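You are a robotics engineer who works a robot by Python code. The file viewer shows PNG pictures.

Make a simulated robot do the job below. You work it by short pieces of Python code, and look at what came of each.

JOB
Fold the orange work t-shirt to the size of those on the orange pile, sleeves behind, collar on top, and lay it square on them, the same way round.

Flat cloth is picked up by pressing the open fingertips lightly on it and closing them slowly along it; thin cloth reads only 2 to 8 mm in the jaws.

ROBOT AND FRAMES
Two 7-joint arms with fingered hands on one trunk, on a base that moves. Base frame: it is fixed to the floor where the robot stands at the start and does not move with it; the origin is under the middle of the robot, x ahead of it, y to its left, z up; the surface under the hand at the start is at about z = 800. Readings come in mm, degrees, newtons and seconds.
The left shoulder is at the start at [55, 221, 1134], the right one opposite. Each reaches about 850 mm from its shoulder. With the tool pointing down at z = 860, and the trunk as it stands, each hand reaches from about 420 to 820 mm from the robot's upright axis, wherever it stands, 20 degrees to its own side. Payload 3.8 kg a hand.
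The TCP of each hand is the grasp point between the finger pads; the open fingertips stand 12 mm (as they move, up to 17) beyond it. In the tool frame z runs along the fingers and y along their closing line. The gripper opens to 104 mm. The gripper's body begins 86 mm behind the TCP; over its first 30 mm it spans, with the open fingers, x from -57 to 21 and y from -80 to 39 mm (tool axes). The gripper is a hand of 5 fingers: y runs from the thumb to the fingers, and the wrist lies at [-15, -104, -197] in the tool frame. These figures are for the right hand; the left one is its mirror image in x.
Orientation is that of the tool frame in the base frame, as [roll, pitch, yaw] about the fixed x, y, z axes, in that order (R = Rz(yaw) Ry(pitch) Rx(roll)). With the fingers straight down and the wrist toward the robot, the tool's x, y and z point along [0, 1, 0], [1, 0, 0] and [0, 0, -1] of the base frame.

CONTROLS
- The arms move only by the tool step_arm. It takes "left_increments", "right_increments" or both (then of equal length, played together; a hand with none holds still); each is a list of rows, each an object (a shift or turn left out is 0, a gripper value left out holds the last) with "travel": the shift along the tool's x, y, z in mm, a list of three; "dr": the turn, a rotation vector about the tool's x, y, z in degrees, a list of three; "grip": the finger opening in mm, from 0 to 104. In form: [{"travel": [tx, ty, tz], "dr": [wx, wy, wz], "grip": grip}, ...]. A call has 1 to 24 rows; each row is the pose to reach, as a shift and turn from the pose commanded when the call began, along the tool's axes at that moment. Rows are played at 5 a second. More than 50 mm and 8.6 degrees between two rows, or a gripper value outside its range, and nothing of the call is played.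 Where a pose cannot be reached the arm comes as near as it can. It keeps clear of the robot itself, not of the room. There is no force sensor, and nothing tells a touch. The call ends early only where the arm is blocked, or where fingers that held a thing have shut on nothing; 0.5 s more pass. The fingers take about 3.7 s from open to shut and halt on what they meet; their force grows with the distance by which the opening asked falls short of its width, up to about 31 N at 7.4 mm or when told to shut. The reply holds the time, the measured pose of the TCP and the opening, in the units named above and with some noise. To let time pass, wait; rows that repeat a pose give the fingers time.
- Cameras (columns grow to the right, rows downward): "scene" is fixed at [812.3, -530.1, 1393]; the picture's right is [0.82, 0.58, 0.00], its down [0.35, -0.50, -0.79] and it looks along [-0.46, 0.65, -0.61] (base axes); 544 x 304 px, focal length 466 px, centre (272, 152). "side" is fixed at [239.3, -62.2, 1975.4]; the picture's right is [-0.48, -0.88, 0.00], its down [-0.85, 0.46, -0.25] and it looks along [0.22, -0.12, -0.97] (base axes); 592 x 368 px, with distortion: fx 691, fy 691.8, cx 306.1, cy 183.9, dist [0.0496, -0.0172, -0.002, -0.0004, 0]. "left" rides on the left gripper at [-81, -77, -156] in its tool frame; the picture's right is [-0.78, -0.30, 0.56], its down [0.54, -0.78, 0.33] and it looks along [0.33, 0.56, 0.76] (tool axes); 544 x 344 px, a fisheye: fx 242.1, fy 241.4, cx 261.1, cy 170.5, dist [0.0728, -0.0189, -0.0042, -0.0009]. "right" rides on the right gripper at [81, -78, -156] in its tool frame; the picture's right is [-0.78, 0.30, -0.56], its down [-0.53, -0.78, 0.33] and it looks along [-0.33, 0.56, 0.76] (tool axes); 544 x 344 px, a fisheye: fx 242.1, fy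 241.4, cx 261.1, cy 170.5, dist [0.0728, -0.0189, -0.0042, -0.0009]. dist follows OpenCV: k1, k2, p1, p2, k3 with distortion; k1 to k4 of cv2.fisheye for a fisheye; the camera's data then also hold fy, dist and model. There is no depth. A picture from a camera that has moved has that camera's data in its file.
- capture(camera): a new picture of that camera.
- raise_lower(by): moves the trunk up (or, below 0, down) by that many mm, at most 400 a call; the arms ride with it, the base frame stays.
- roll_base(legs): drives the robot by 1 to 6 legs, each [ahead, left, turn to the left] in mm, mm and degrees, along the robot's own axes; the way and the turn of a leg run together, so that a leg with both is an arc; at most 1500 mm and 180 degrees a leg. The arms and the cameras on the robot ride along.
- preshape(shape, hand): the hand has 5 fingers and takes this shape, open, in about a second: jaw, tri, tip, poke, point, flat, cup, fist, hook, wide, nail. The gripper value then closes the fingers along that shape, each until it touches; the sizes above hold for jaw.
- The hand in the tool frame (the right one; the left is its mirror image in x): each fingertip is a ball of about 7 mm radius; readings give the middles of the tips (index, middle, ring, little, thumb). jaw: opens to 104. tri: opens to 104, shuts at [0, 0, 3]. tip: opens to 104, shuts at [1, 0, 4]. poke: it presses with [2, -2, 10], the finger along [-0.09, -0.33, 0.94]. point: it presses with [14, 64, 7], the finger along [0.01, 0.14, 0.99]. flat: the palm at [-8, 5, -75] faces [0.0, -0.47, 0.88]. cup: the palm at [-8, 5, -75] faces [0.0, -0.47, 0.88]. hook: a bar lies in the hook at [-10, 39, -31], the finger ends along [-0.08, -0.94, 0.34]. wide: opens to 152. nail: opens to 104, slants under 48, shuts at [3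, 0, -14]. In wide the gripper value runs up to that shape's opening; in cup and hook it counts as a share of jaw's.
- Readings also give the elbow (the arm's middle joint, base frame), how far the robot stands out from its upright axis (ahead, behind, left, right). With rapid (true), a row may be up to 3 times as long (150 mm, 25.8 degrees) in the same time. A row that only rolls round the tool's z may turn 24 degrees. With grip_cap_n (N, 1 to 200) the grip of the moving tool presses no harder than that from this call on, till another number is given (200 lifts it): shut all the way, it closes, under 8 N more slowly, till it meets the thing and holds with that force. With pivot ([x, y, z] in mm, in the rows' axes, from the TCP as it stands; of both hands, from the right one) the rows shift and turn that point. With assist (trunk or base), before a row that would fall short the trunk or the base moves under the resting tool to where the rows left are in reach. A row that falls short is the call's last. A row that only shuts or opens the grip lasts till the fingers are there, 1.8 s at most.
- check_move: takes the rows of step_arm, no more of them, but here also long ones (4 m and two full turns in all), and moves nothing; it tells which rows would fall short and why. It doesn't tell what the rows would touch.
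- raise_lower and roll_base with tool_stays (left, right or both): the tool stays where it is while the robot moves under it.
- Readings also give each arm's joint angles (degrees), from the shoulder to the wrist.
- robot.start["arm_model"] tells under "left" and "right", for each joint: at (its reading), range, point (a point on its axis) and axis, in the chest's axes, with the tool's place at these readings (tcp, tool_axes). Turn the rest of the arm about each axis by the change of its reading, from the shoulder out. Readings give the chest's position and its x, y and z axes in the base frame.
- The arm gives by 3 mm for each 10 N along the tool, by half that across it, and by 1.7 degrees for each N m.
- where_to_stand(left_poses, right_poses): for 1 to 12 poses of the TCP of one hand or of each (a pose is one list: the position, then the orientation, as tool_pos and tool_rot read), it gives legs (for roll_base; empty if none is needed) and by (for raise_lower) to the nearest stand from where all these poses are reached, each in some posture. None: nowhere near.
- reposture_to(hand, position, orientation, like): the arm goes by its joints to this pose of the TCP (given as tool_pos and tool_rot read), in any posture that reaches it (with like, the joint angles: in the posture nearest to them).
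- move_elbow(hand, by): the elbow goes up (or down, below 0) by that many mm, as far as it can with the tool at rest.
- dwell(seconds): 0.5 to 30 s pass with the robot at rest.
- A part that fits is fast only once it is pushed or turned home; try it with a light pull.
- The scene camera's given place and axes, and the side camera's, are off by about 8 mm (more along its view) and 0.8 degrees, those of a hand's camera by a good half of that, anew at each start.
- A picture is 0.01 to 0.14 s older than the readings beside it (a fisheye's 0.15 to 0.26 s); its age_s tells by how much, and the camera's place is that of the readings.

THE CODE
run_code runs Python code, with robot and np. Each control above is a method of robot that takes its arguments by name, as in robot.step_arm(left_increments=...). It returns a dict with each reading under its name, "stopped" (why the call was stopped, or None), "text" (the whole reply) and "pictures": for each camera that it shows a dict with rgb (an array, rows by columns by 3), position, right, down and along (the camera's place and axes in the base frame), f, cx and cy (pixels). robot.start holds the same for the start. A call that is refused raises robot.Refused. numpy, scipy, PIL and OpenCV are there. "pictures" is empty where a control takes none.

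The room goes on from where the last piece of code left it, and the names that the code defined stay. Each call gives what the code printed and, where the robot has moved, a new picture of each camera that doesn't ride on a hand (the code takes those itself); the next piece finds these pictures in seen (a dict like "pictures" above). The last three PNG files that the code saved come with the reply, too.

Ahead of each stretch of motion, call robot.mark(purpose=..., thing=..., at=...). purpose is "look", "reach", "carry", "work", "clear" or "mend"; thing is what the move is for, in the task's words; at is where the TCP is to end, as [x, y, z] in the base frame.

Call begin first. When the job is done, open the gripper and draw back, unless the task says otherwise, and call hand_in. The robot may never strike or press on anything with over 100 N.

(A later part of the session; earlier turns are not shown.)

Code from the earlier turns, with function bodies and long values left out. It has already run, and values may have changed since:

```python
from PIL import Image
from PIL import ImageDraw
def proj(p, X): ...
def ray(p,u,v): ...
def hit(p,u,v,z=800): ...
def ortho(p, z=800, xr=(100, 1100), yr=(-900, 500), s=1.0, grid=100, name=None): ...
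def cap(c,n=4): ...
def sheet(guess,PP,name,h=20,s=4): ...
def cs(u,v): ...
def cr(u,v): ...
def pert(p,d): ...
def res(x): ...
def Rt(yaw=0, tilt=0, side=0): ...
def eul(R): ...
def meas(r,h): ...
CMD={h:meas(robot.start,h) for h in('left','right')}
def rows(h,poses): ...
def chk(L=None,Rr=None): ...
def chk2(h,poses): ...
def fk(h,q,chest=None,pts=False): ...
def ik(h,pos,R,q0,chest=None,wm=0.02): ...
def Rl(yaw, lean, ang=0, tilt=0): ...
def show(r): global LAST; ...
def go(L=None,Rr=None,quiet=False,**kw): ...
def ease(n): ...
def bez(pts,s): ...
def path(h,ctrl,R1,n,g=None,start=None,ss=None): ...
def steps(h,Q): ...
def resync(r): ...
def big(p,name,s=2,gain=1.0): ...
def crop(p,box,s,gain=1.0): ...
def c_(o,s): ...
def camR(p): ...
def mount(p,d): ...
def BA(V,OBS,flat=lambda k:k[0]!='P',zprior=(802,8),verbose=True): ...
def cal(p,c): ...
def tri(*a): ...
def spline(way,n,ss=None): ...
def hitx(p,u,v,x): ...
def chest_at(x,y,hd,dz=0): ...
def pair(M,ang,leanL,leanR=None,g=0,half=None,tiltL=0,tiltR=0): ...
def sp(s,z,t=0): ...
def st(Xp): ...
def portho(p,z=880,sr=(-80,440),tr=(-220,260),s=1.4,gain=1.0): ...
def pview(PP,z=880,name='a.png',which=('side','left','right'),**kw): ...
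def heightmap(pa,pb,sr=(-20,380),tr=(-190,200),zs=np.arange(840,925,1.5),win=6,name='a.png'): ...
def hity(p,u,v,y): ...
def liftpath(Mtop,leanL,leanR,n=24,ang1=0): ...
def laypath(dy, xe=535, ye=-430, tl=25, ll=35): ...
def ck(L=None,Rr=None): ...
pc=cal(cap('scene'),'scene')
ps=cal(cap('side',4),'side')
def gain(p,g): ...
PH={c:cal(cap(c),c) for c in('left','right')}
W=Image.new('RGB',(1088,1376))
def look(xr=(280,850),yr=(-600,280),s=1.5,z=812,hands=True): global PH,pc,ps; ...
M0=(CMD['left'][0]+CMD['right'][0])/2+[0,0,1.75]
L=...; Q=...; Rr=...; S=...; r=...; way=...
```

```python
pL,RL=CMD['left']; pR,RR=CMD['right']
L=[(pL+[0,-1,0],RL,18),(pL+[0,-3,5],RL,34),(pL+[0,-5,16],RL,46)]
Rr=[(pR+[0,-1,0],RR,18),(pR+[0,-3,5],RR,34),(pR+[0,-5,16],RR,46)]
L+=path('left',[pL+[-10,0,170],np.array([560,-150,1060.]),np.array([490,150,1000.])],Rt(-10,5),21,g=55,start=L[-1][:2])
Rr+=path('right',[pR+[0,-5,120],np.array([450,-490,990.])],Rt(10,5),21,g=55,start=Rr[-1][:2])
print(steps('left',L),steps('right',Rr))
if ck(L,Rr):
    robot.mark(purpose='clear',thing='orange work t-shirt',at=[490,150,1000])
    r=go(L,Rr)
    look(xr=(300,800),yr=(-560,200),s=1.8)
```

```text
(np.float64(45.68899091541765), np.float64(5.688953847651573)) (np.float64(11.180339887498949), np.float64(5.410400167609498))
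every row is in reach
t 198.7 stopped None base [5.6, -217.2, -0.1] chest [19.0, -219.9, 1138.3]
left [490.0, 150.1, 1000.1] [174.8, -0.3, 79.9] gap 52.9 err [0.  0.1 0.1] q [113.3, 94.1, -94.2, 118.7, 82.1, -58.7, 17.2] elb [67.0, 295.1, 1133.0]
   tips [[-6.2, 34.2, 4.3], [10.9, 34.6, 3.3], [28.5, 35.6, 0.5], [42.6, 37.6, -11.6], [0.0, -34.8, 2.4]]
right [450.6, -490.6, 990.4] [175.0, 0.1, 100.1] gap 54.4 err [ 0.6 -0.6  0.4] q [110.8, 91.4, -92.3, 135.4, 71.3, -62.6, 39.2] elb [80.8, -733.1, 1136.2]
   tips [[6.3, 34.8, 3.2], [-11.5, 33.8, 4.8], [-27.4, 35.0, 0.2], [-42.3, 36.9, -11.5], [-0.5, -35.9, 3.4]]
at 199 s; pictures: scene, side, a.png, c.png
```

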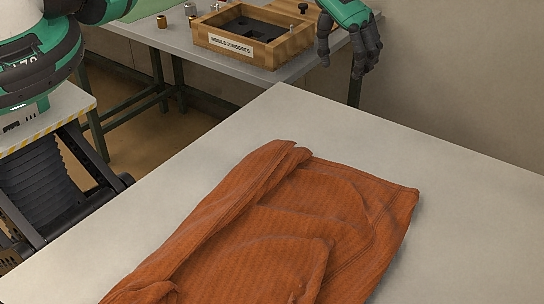

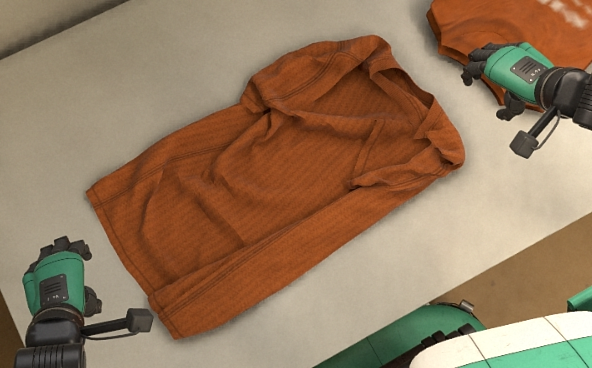

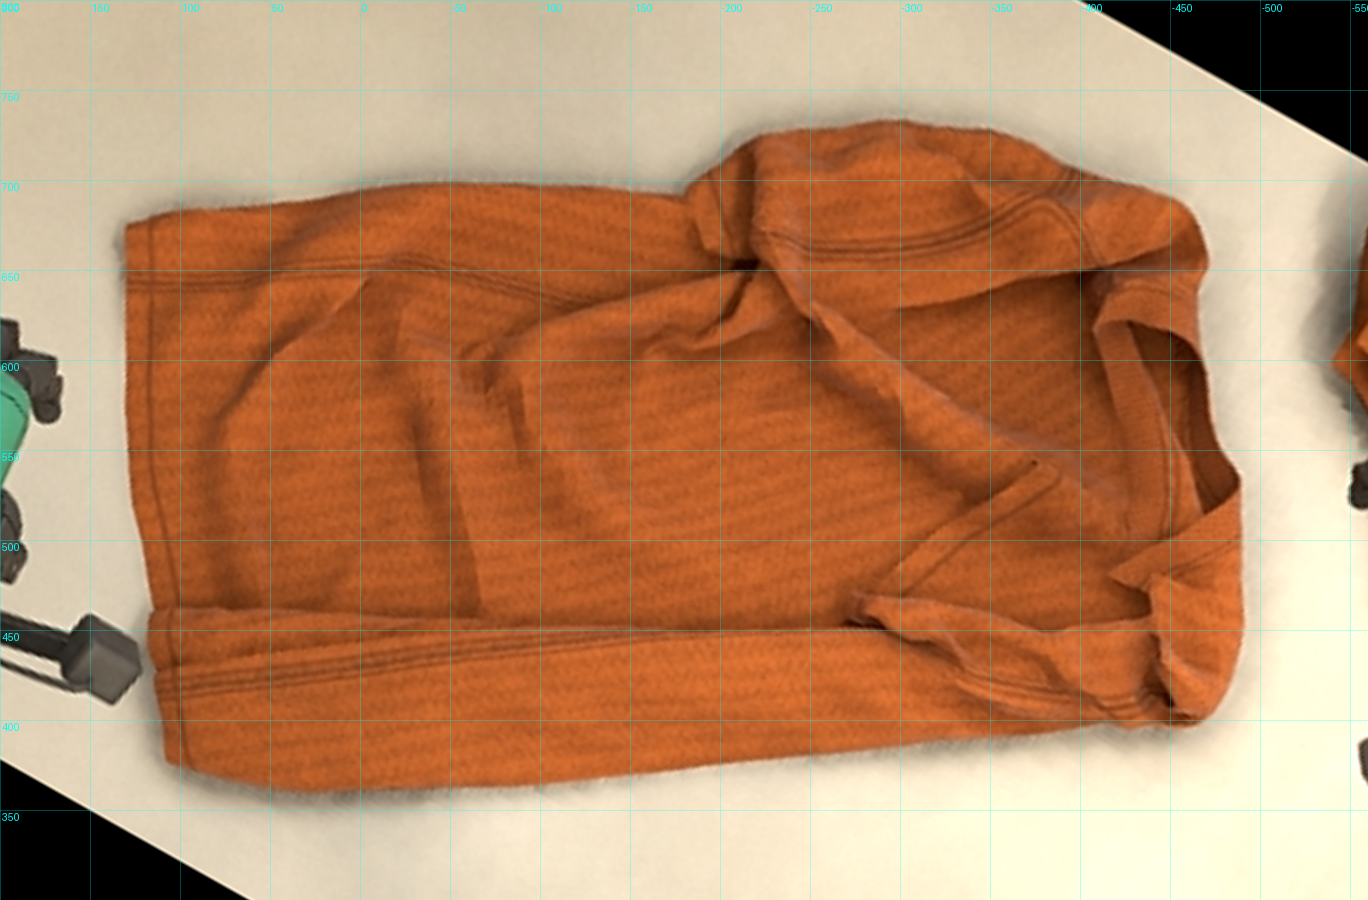

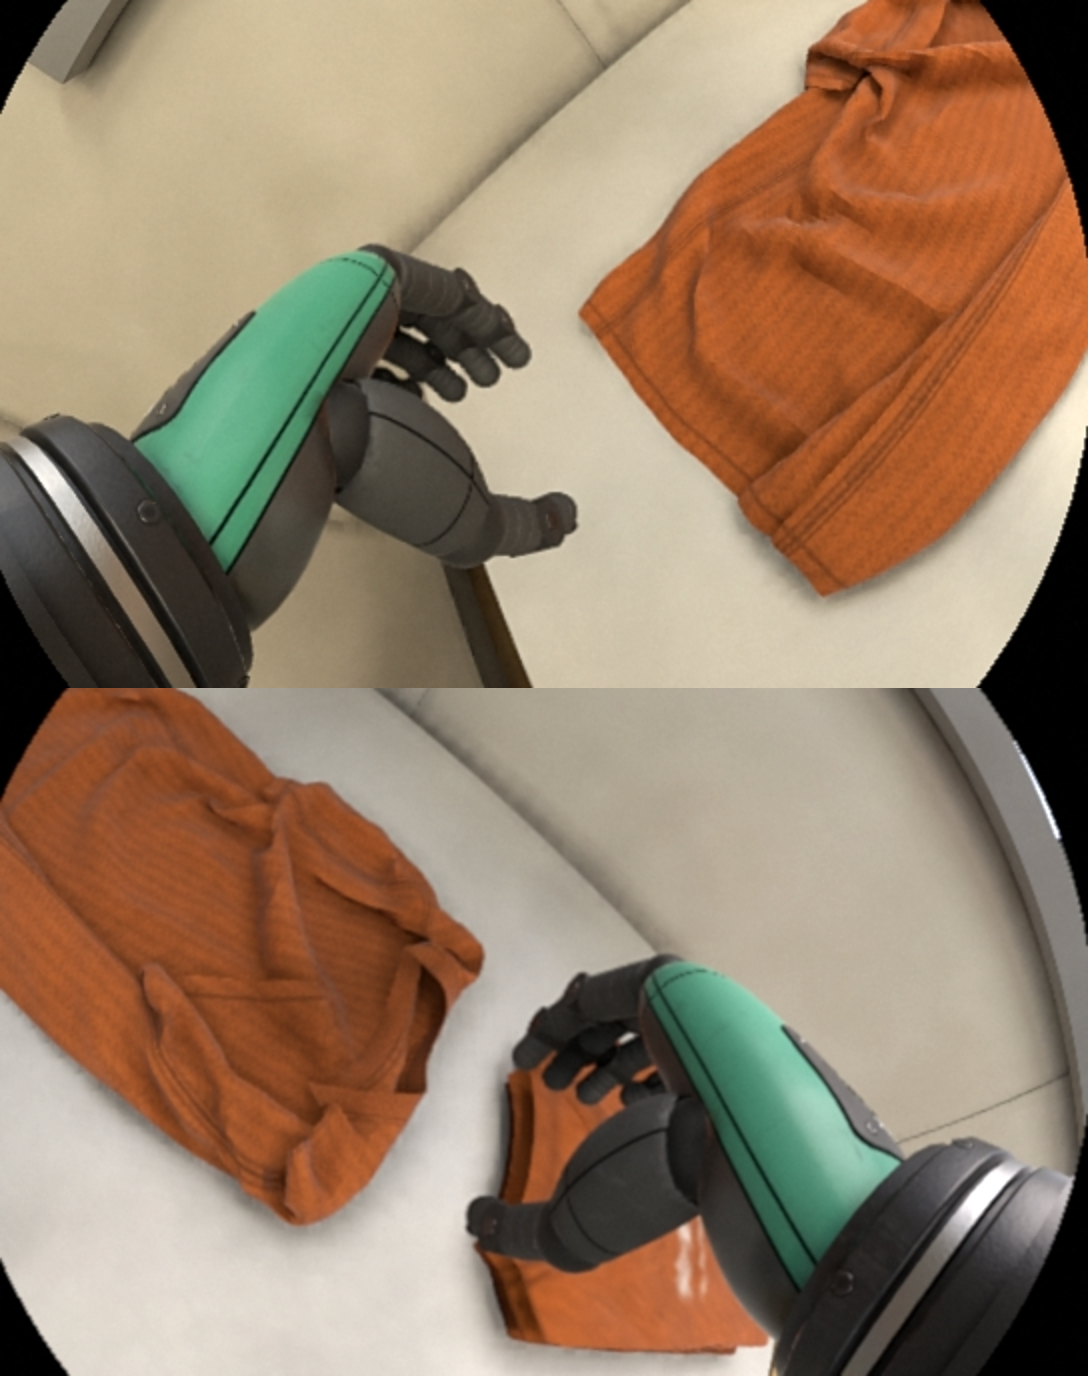

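```python
ps=cal(cap('side',10),'side'); PH={c:cal(cap(c,6),c) for c in('left','right')}
ortho(gain(ps,1.4),z=825,xr=(370,750),yr=(-520,-170),s=3.2,grid=50,name='a.png')
ortho(gain(PH['right'],1.45),z=825,xr=(370,750),yr=(-520,-170),s=3.2,grid=50,name='b.png')
crop(PH['right'],(40,20,260,280),5,1.45).save('c.png')
```

```text
at 199 s; pictures: a.png, b.png, c.png
```

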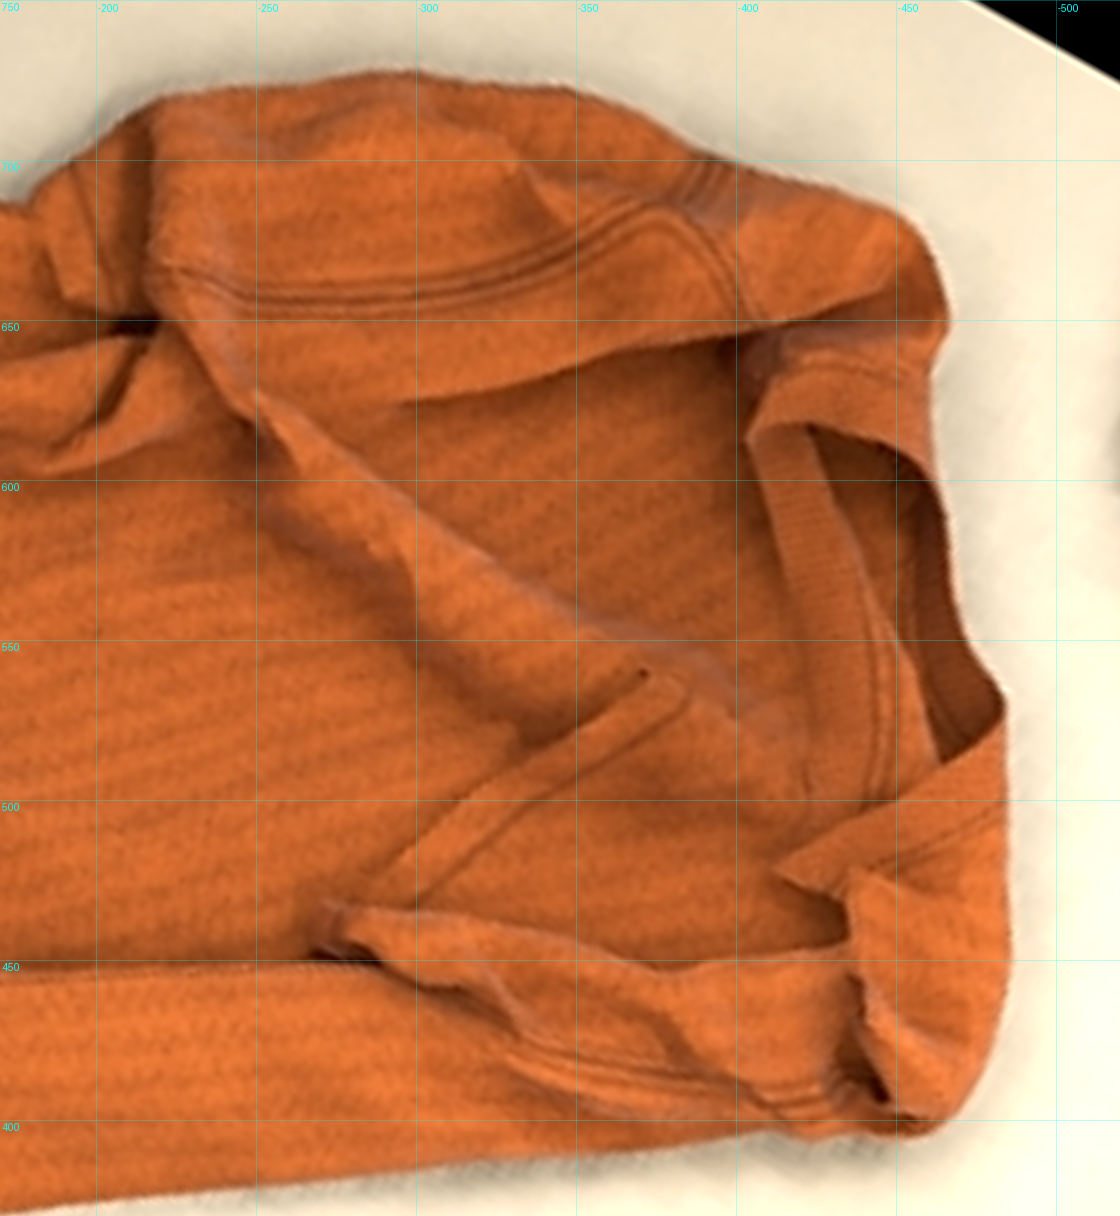

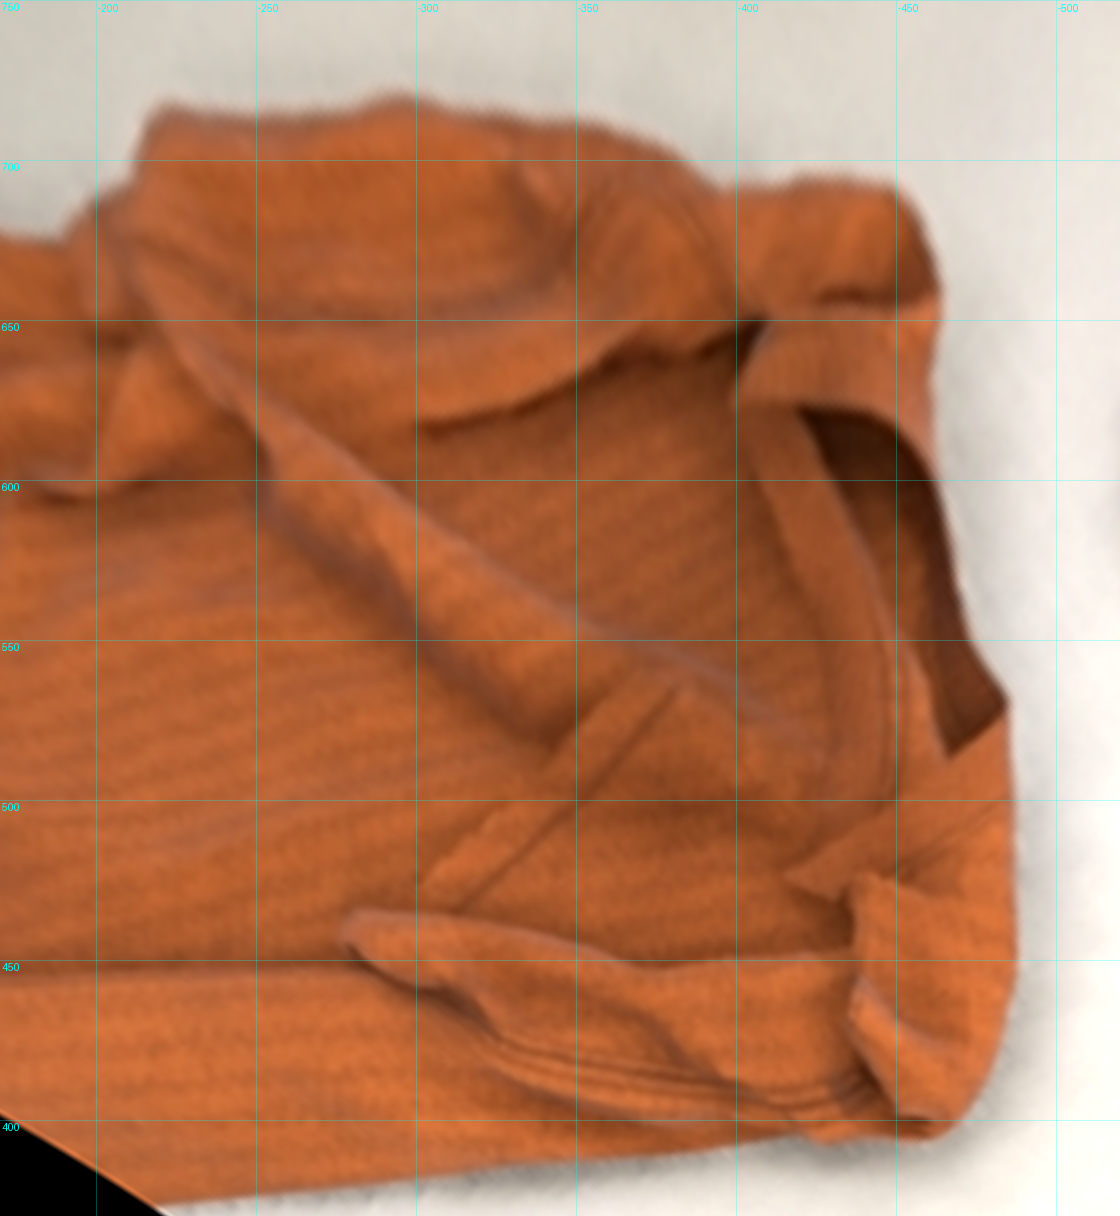

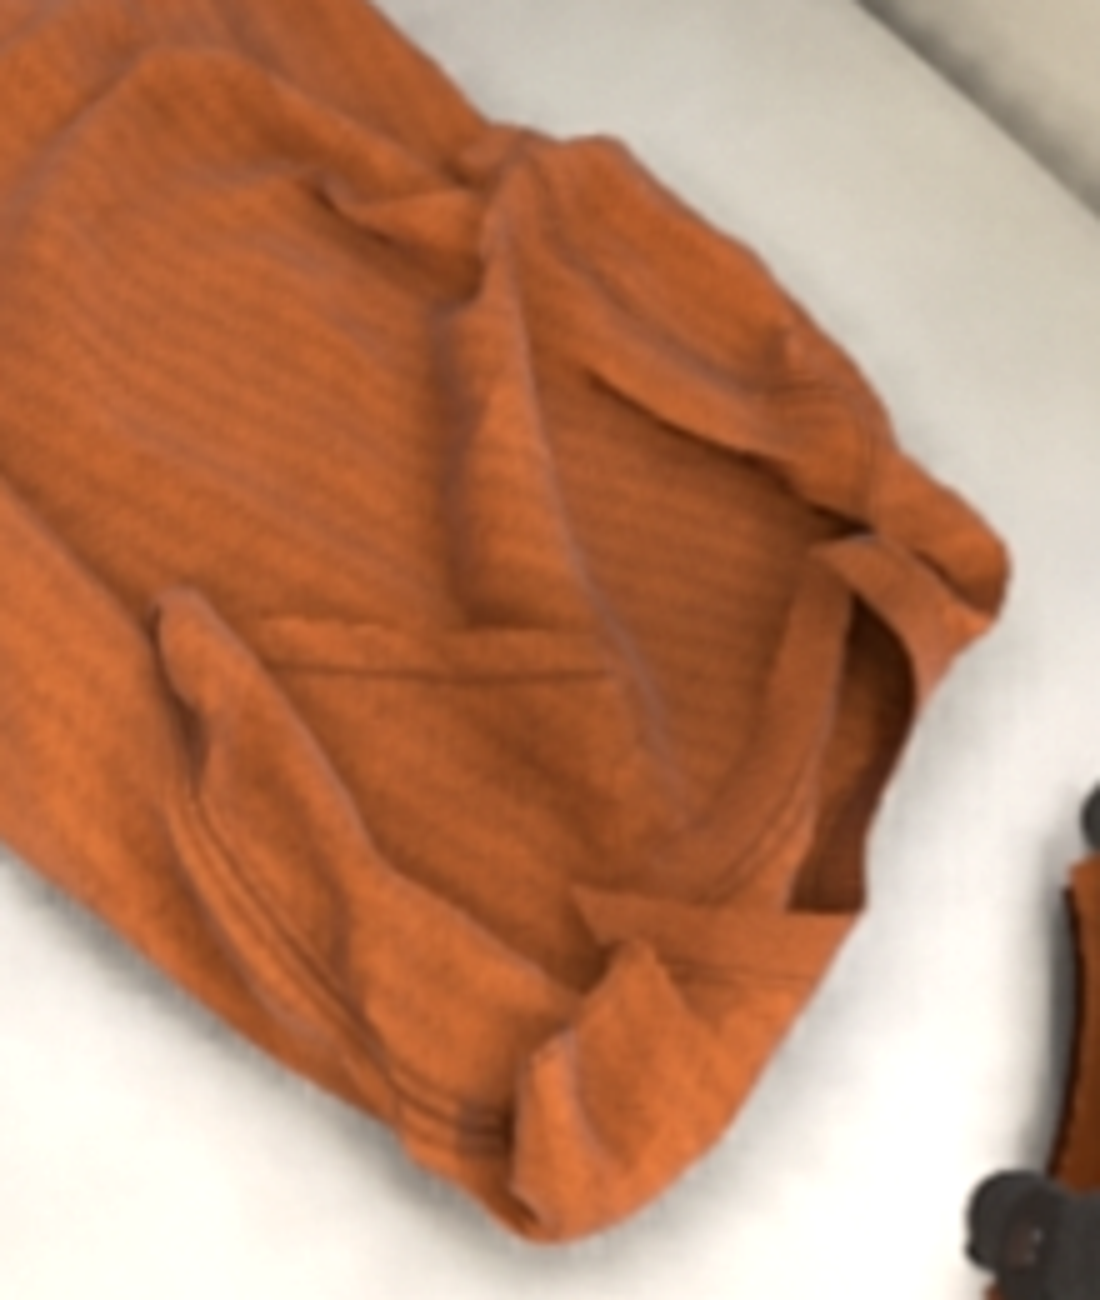

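```python
def tri_o(pa,A,pb,B,z):
    ua=proj(pa,np.array([A[0],A[1],z])); ub=proj(pb,np.array([B[0],B[1],z])); return tri((pa,ua),(pb,ub))
print(PH['right']['position'],PH['left']['position'])
for n,A,B in [('far tip',(612,-404),(624,-399)),('near tip',(477,-412),(476,-415)),('near sh',(477,-436),(476,-438)),('near2',(440,-440),(440,-436)),('ridge end',(465,-270),(461,-277)),('neck V',(512,-464),(514,-466)),('front band',(530,-484),(531,-485)),('far V',(617,-422),(624,-419)),('arm',(684,-376),(690,-368))]:
    print(n,tri_o(ps,A,PH['right'],B,825))
from scipy.ndimage import gaussian_filter
def hmap(views,xr,yr,zs,s=1.0,sig=7):
    def g(p,z):
        a=np.array(ortho(p,z=z,xr=xr,yr=yr,s=s,grid=0)).astype(float)[...,0]
        a=gaussian_filter(a,1.6*s)-gaussian_filter(a,7*s); return a
    C=[]
    for z in zs:
        G=[g(p,z) for p in views]; c=0
        for i in range(len(G)):
            for j in range(i):
                c=c+gaussian_filter(G[i]*G[j],sig*s)/np.sqrt((gaussian_filter(G[i]**2,sig*s)+0.2)*(gaussian_filter(G[j]**2,sig*s)+0.2))
        C.append(c)
    C=np.array(C); return np.array(zs)[C.argmax(0)],C.max(0)
H,Cm=hmap([ps,PH['right']],(370,750),(-520,-170),np.arange(795,865,2.))
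im=ortho(gain(ps,1.4),z=825,xr=(370,750),yr=(-520,-170),s=3.2,grid=50); d=ImageDraw.Draw(im)
for i in range(5,H.shape[0],14):
    for j in range(5,H.shape[1],14):
        if Cm[i,j]>0.6: d.text((j*3.2-6,i*3.2-5),str(int(H[i,j]-800)),fill=(255,255,255) if H[i,j]>812 else (0,0,255))
im.save('a.png')
```

```text
[ 347.7372101  -427.15242963 1142.66088604] [ 384.49728743   84.65326507 1142.78398515]
far tip (array([ 606.9, -399.7,  843.3]), [array([ 0.3, -0.7]), array([-0.8,  0. ])])
near tip (array([ 478.9, -414.6,  817.1]), [array([ 0. , -0.2]), array([-0.2,  0.1])])
near sh (array([ 478.5, -438.1,  818.7]), [array([ 0. , -0.1]), array([-0.1,  0. ])])
near2 (array([ 437.3, -435.9,  836.6]), [array([0.1, 0.4]), array([ 0.5, -0.3])])
ridge end (array([ 466.2, -271.8,  813.6]), [array([0.2, 0.6]), array([ 0.7, -0.4])])
neck V (array([ 512.8, -465. ,  825.4]), [array([ 0.3, -0.7]), array([-0.9,  0.1])])
front band (array([ 530.2, -484.3,  825.7]), [array([ 0.2, -0.3]), array([-0.4, -0. ])])
far V (array([ 613.6, -418.9,  836.5]), [array([ 0.1, -0.3]), array([-0.3, -0. ])])
arm (array([ 678.3, -371.4,  837.2]), [array([-0.4,  0.8]), array([0.8, 0. ])])
at 199 s; pictures: a.png
```

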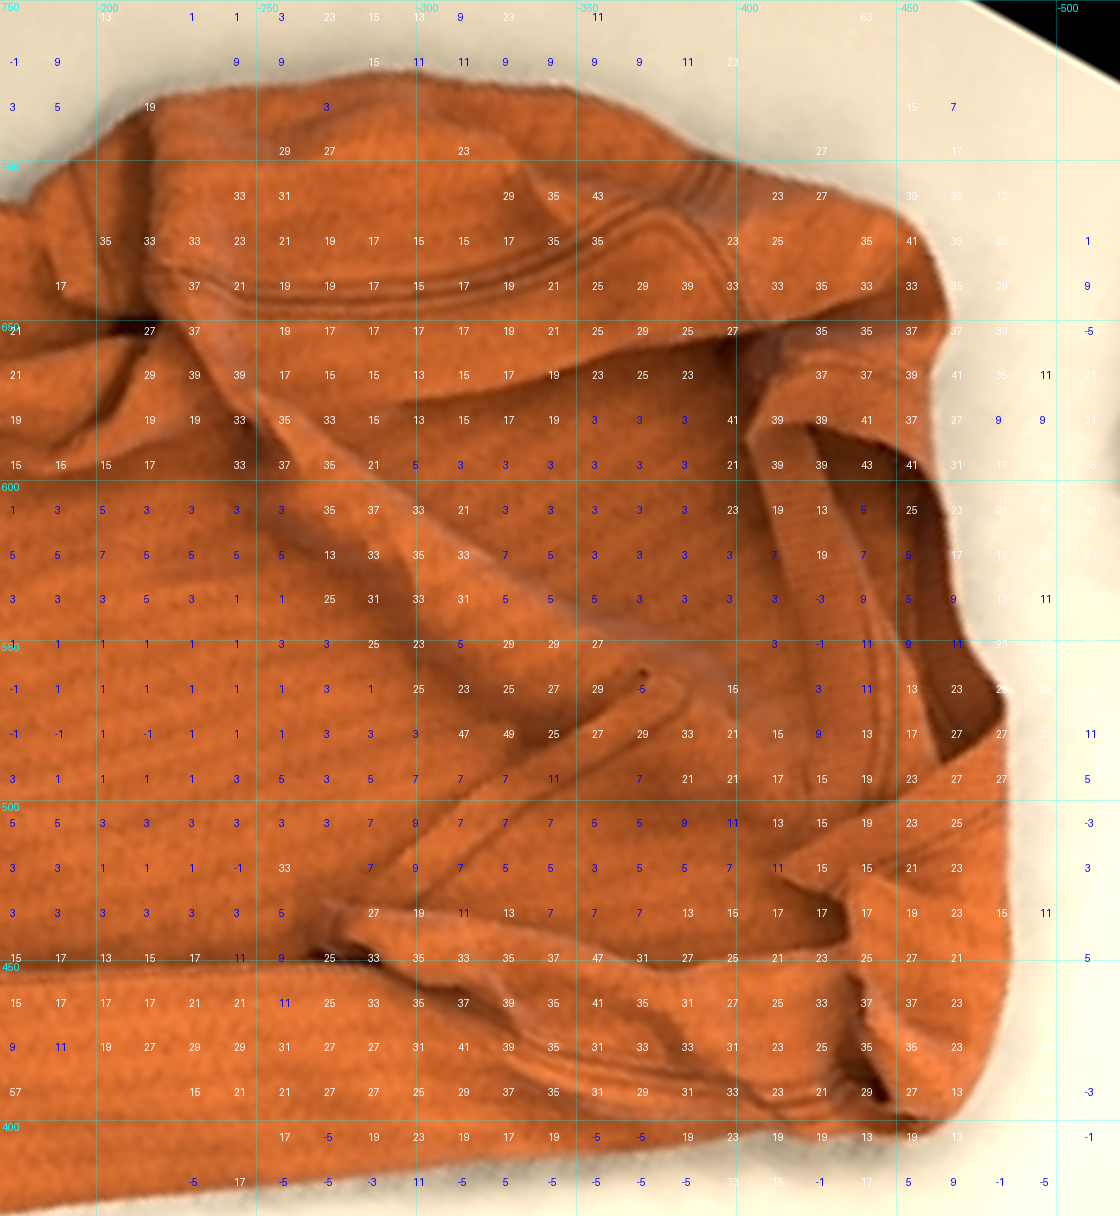

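```python
def hshow(views,xr,yr,name,s=3.2,zs=np.arange(795,865,2.),z0=820,thr=0.6,step=14,base=800,g=1.4):
    H,Cm=hmap(views,xr,yr,zs); n=len(views)*(len(views)-1)/2
    im=ortho(gain(views[0],g),z=z0,xr=xr,yr=yr,s=s,grid=50); d=ImageDraw.Draw(im)
    for i in range(5,H.shape[0],step):
        for j in range(5,H.shape[1],step):
            if Cm[i,j]>thr*n: d.text((j*s-6,i*s-5),str(int(H[i,j]-base)),fill=(255,255,255) if H[i,j]>base+12 else (0,0,255))
    im.save(name); return H,Cm
hshow([ps,PH['left']],(340,720),(-230,150),'a.png');
pc=cal(cap('scene',8),'scene'); crop(pc,(180,125,430,304),5,1.4).save('b.png')
```

```text
at 199 s; pictures: a.png, b.png
```

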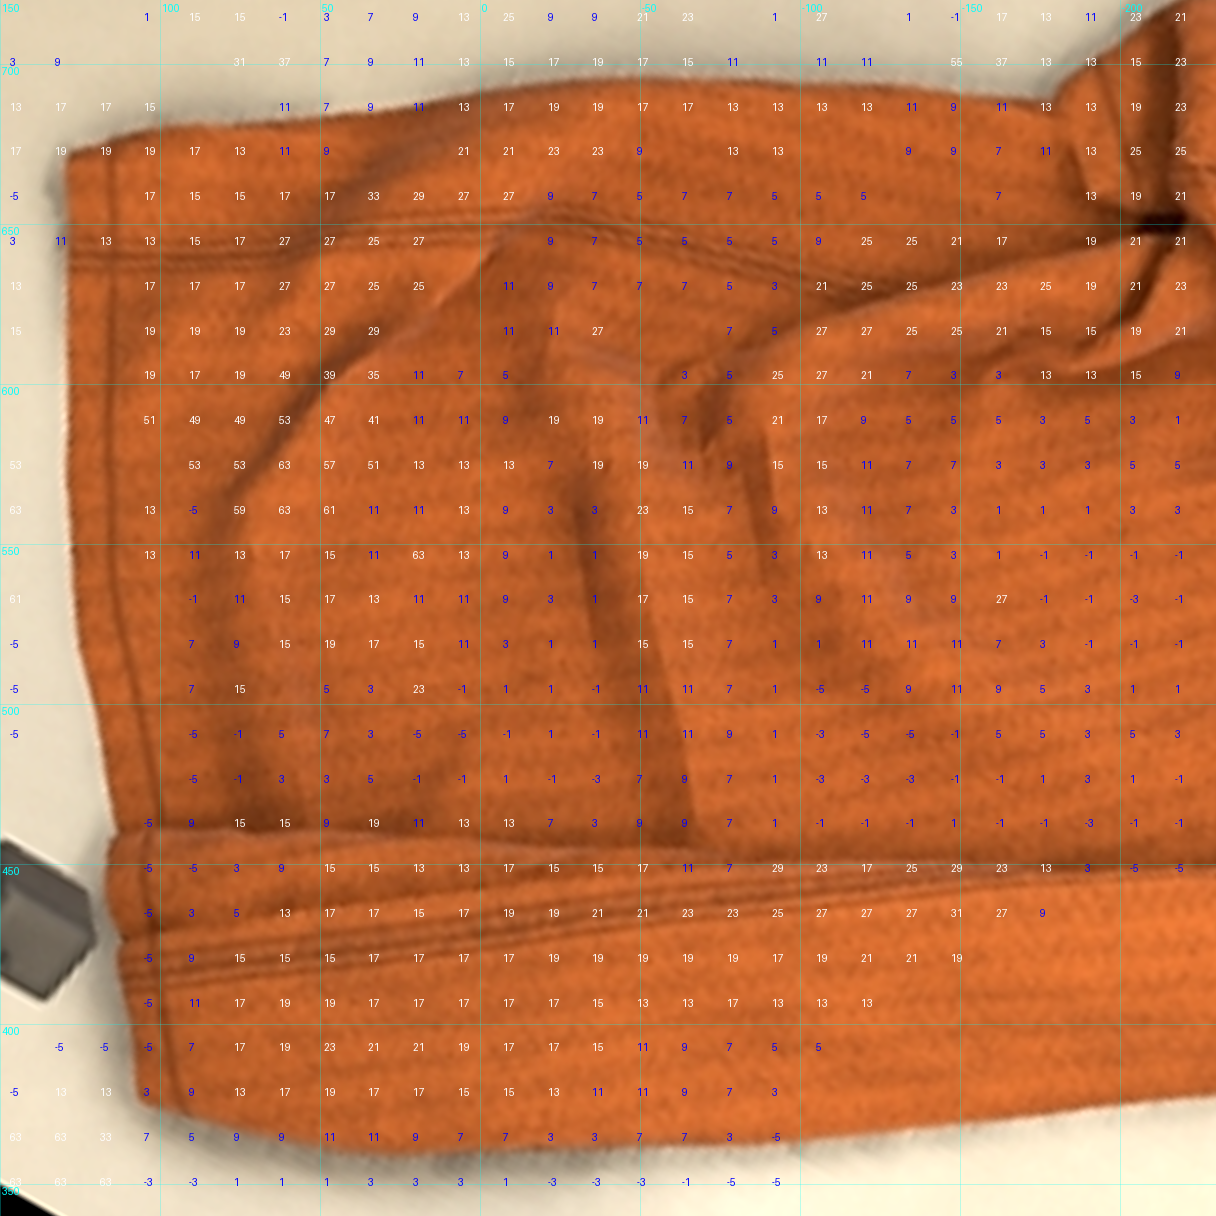

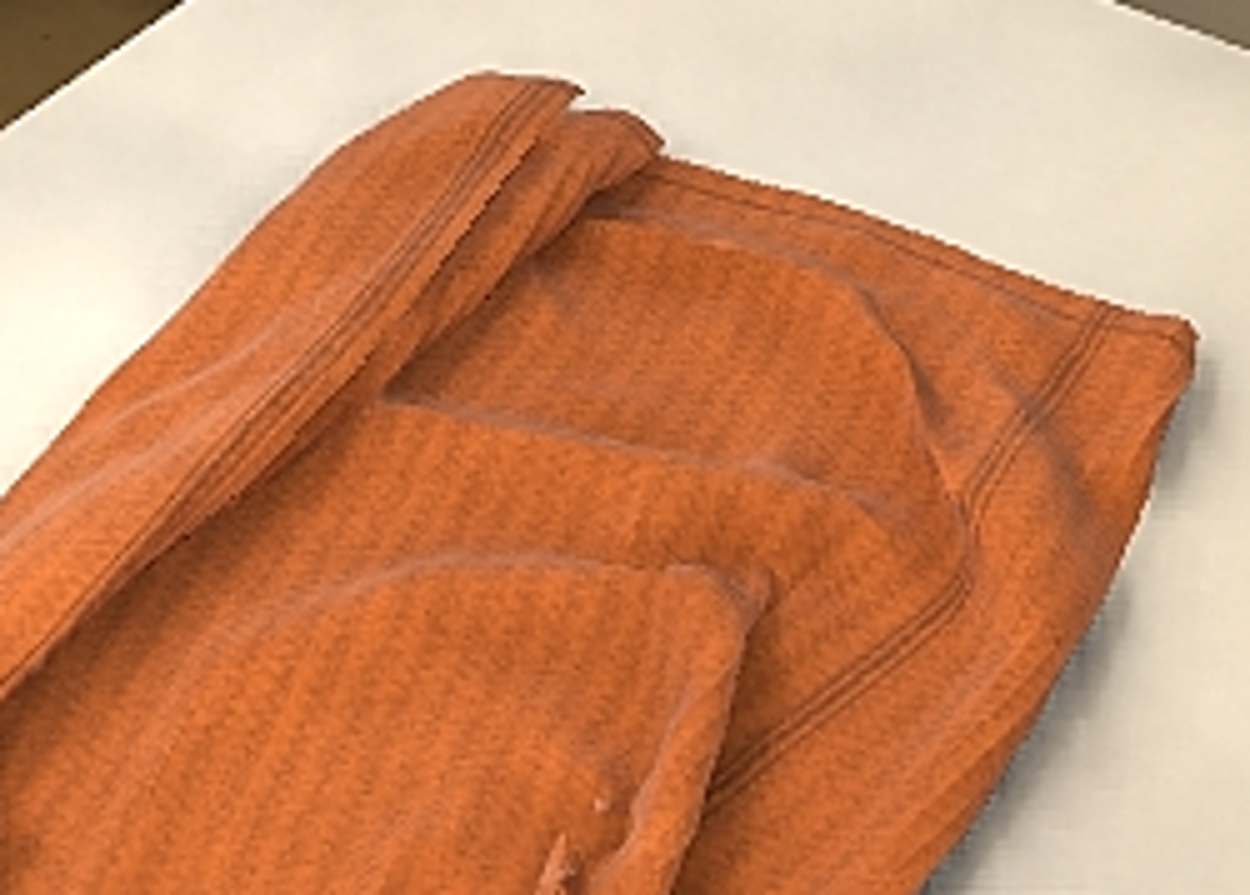

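```python
RLa=Rt(0,0); RRa=Rl(90,5,0,0)
L=path('left',[np.array([530,100,940.]),np.array([540,95,814.5])],RLa,13,g=90)
Rr=path('right',[np.array([438,-412,960.]),np.array([437,-412,824.])],RRa,13,g=4)
print(steps('left',L),steps('right',Rr))
if ck(L,Rr):
    robot.mark(purpose='mend',thing='orange work t-shirt',at=[540,95,814.5])
    r=go(L,Rr)
    look(xr=(300,800),yr=(-560,260),s=1.6)
```

```text
(np.float64(21.519967261806194), np.float64(1.1766768355913235)) (np.float64(20.63782214024533), np.float64(8.42615373734612))
every row is in reach
t 202.4 stopped None base [5.6, -217.2, -0.1] chest [18.5, -220.1, 1138.0]
left [540.6, 94.7, 817.1] [179.6, -0.1, 89.7] gap 91.0 err [ 0.6 -0.3  2.6] q [96.9, 73.2, -107.4, 108.9, 51.8, -44.7, 53.6] elb [169.0, 273.1, 1119.0]
   tips [[-5.8, 52.0, 4.2], [11.6, 52.2, 3.9], [27.4, 52.4, 1.3], [43.2, 52.6, -16.8], [0.7, -52.8, 3.5]]
right [437.7, -412.6, 824.5] [179.7, 5.0, 179.9] gap 4.4 err [ 0.7 -0.6  0.5] q [93.6, 70.6, -102.4, 111.2, 114.0, -49.1, -65.6] elb [181.9, -707.1, 1114.0]
   tips [[5.7, 8.7, 3.9], [-10.9, 9.5, 2.7], [-26.3, 9.6, 0.2], [-42.6, 11.7, -11.3], [0.4, -11.0, 2.8]]
at 202 s; pictures: scene, side, a.png, c.png
```

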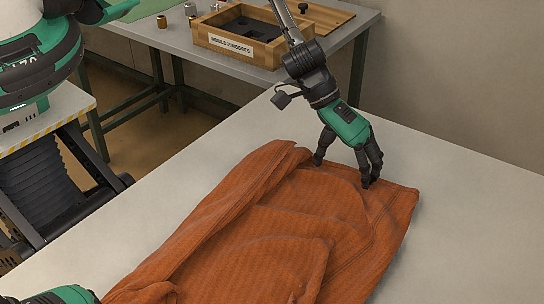

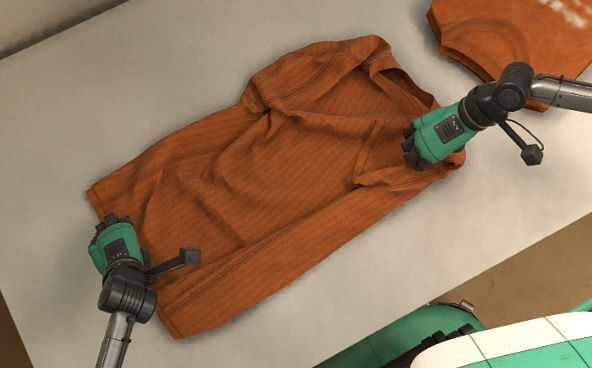

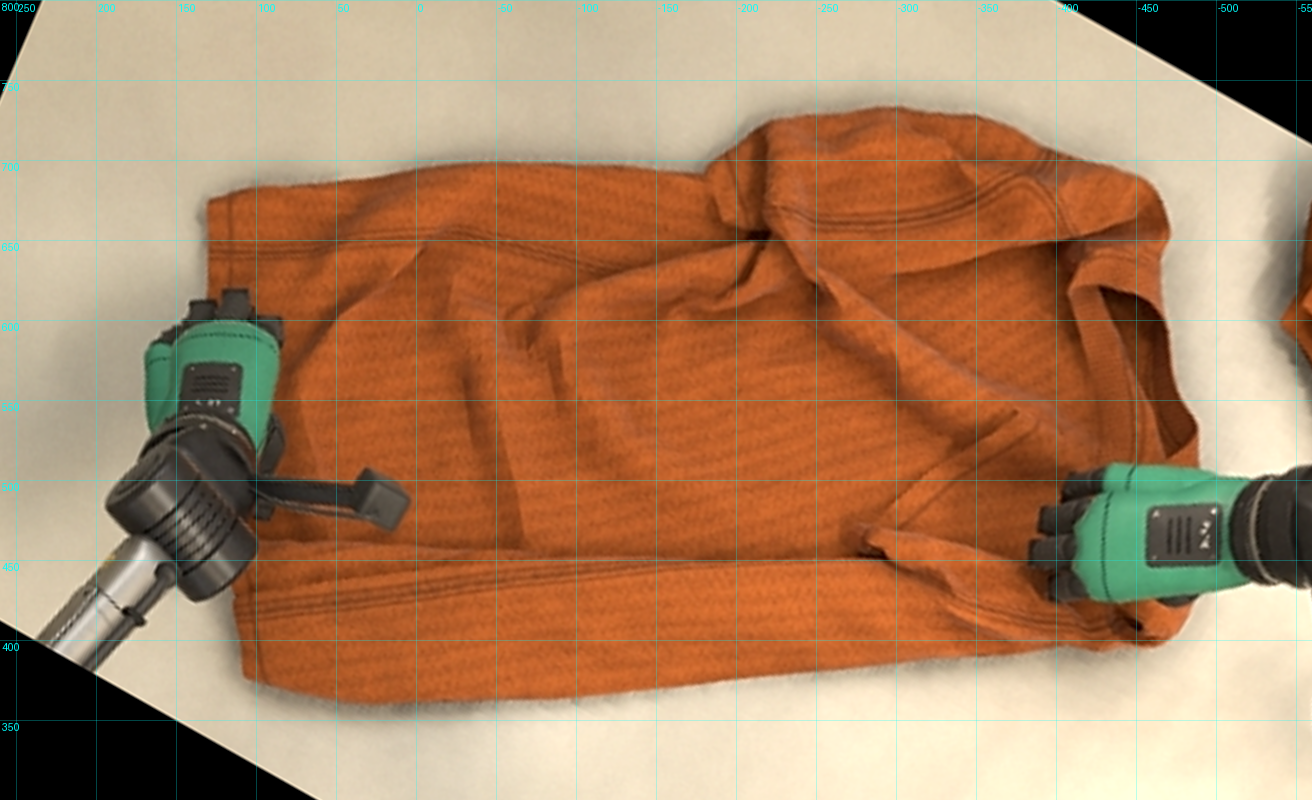

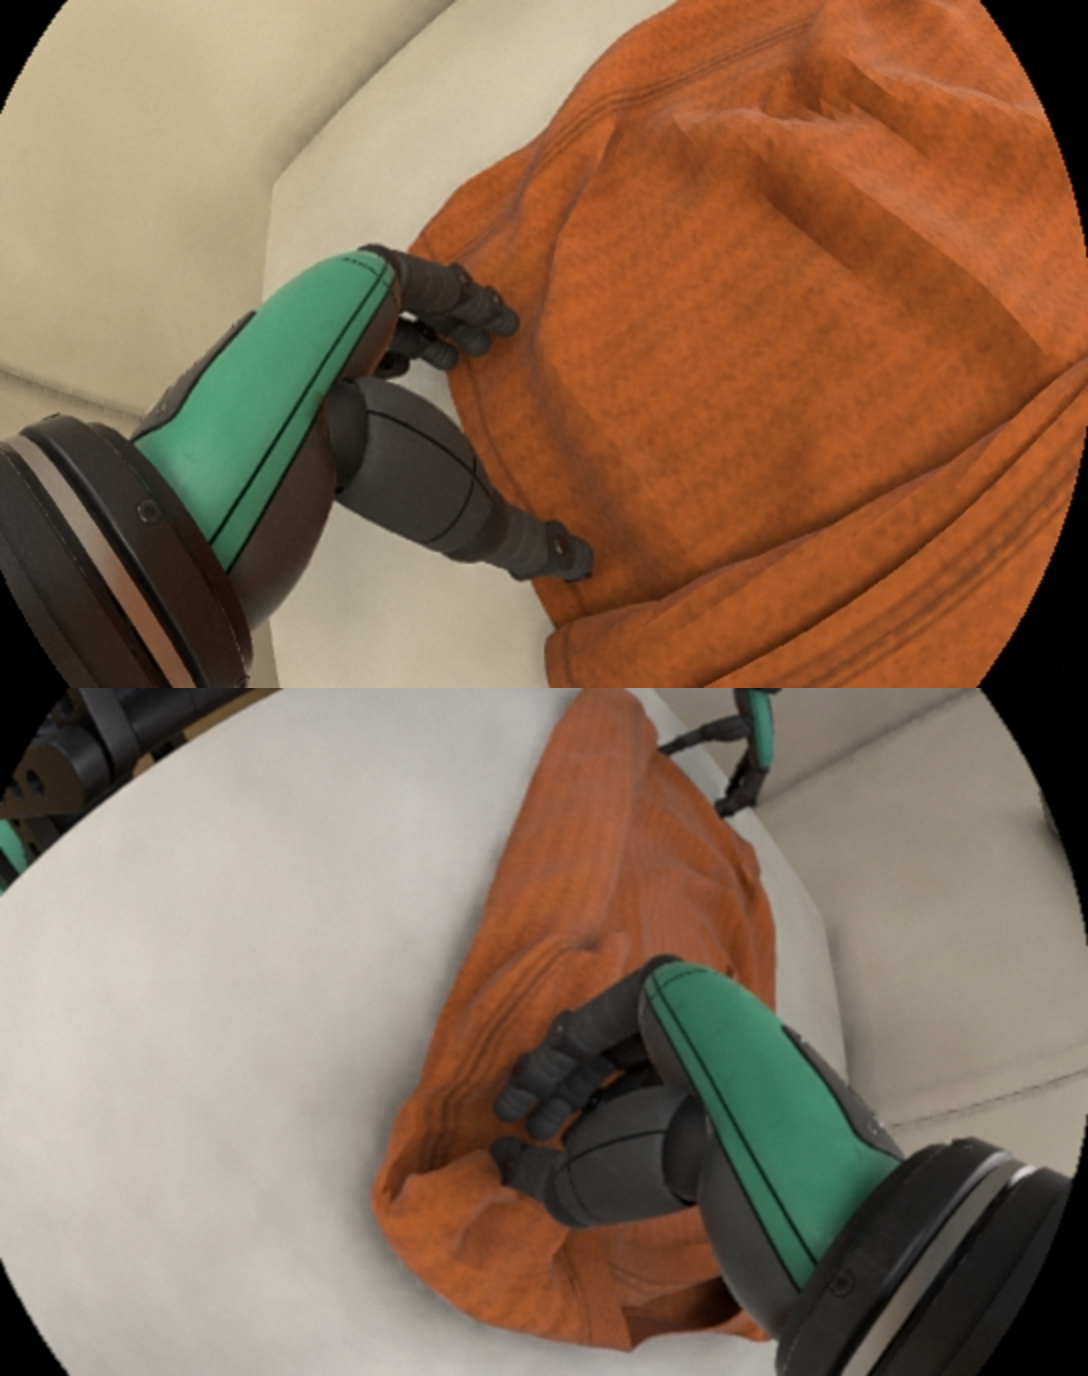

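```python
ss=ease(10)
L=[(np.array([540+5*s,95+110*s,814.5]),RLa,90) for s in ss]
Rr=[(np.array([437+6*s,-412-25*s,824.]),RRa,4) for s in ss]
robot.mark(purpose='mend',thing='orange work t-shirt',at=[545,205,814.5])
r=go(L,Rr)
look(xr=(300,800),yr=(-560,260),s=1.6)
```

```text
t 204.9 stopped None base [5.6, -217.2, -0.1] chest [18.8, -220.4, 1137.9]
left [545.7, 203.0, 816.8] [179.6, -0.1, 89.5] gap 90.7 err [ 0.7 -2.   2.3] q [95.5, 80.1, -105.4, 97.1, 69.5, -36.5, 27.8] elb [136.0, 283.9, 1119.9]
   tips [[-5.8, 52.0, 4.2], [11.6, 52.2, 3.9], [27.4, 52.4, 1.3], [43.2, 52.6, -16.8], [0.7, -52.8, 3.5]]
right [444.4, -437.6, 824.1] [179.7, 5.0, 179.9] gap 4.4 err [ 1.4 -0.6  0.1] q [92.8, 72.3, -101.2, 108.4, 116.6, -51.6, -70.4] elb [173.9, -709.8, 1114.0]
   tips [[5.7, 8.7, 3.9], [-11.2, 10.6, 4.4], [-26.3, 9.6, 0.2], [-42.6, 11.7, -11.3], [0.4, -11.0, 2.8]]
at 205 s; pictures: scene, side, a.png, c.png
```

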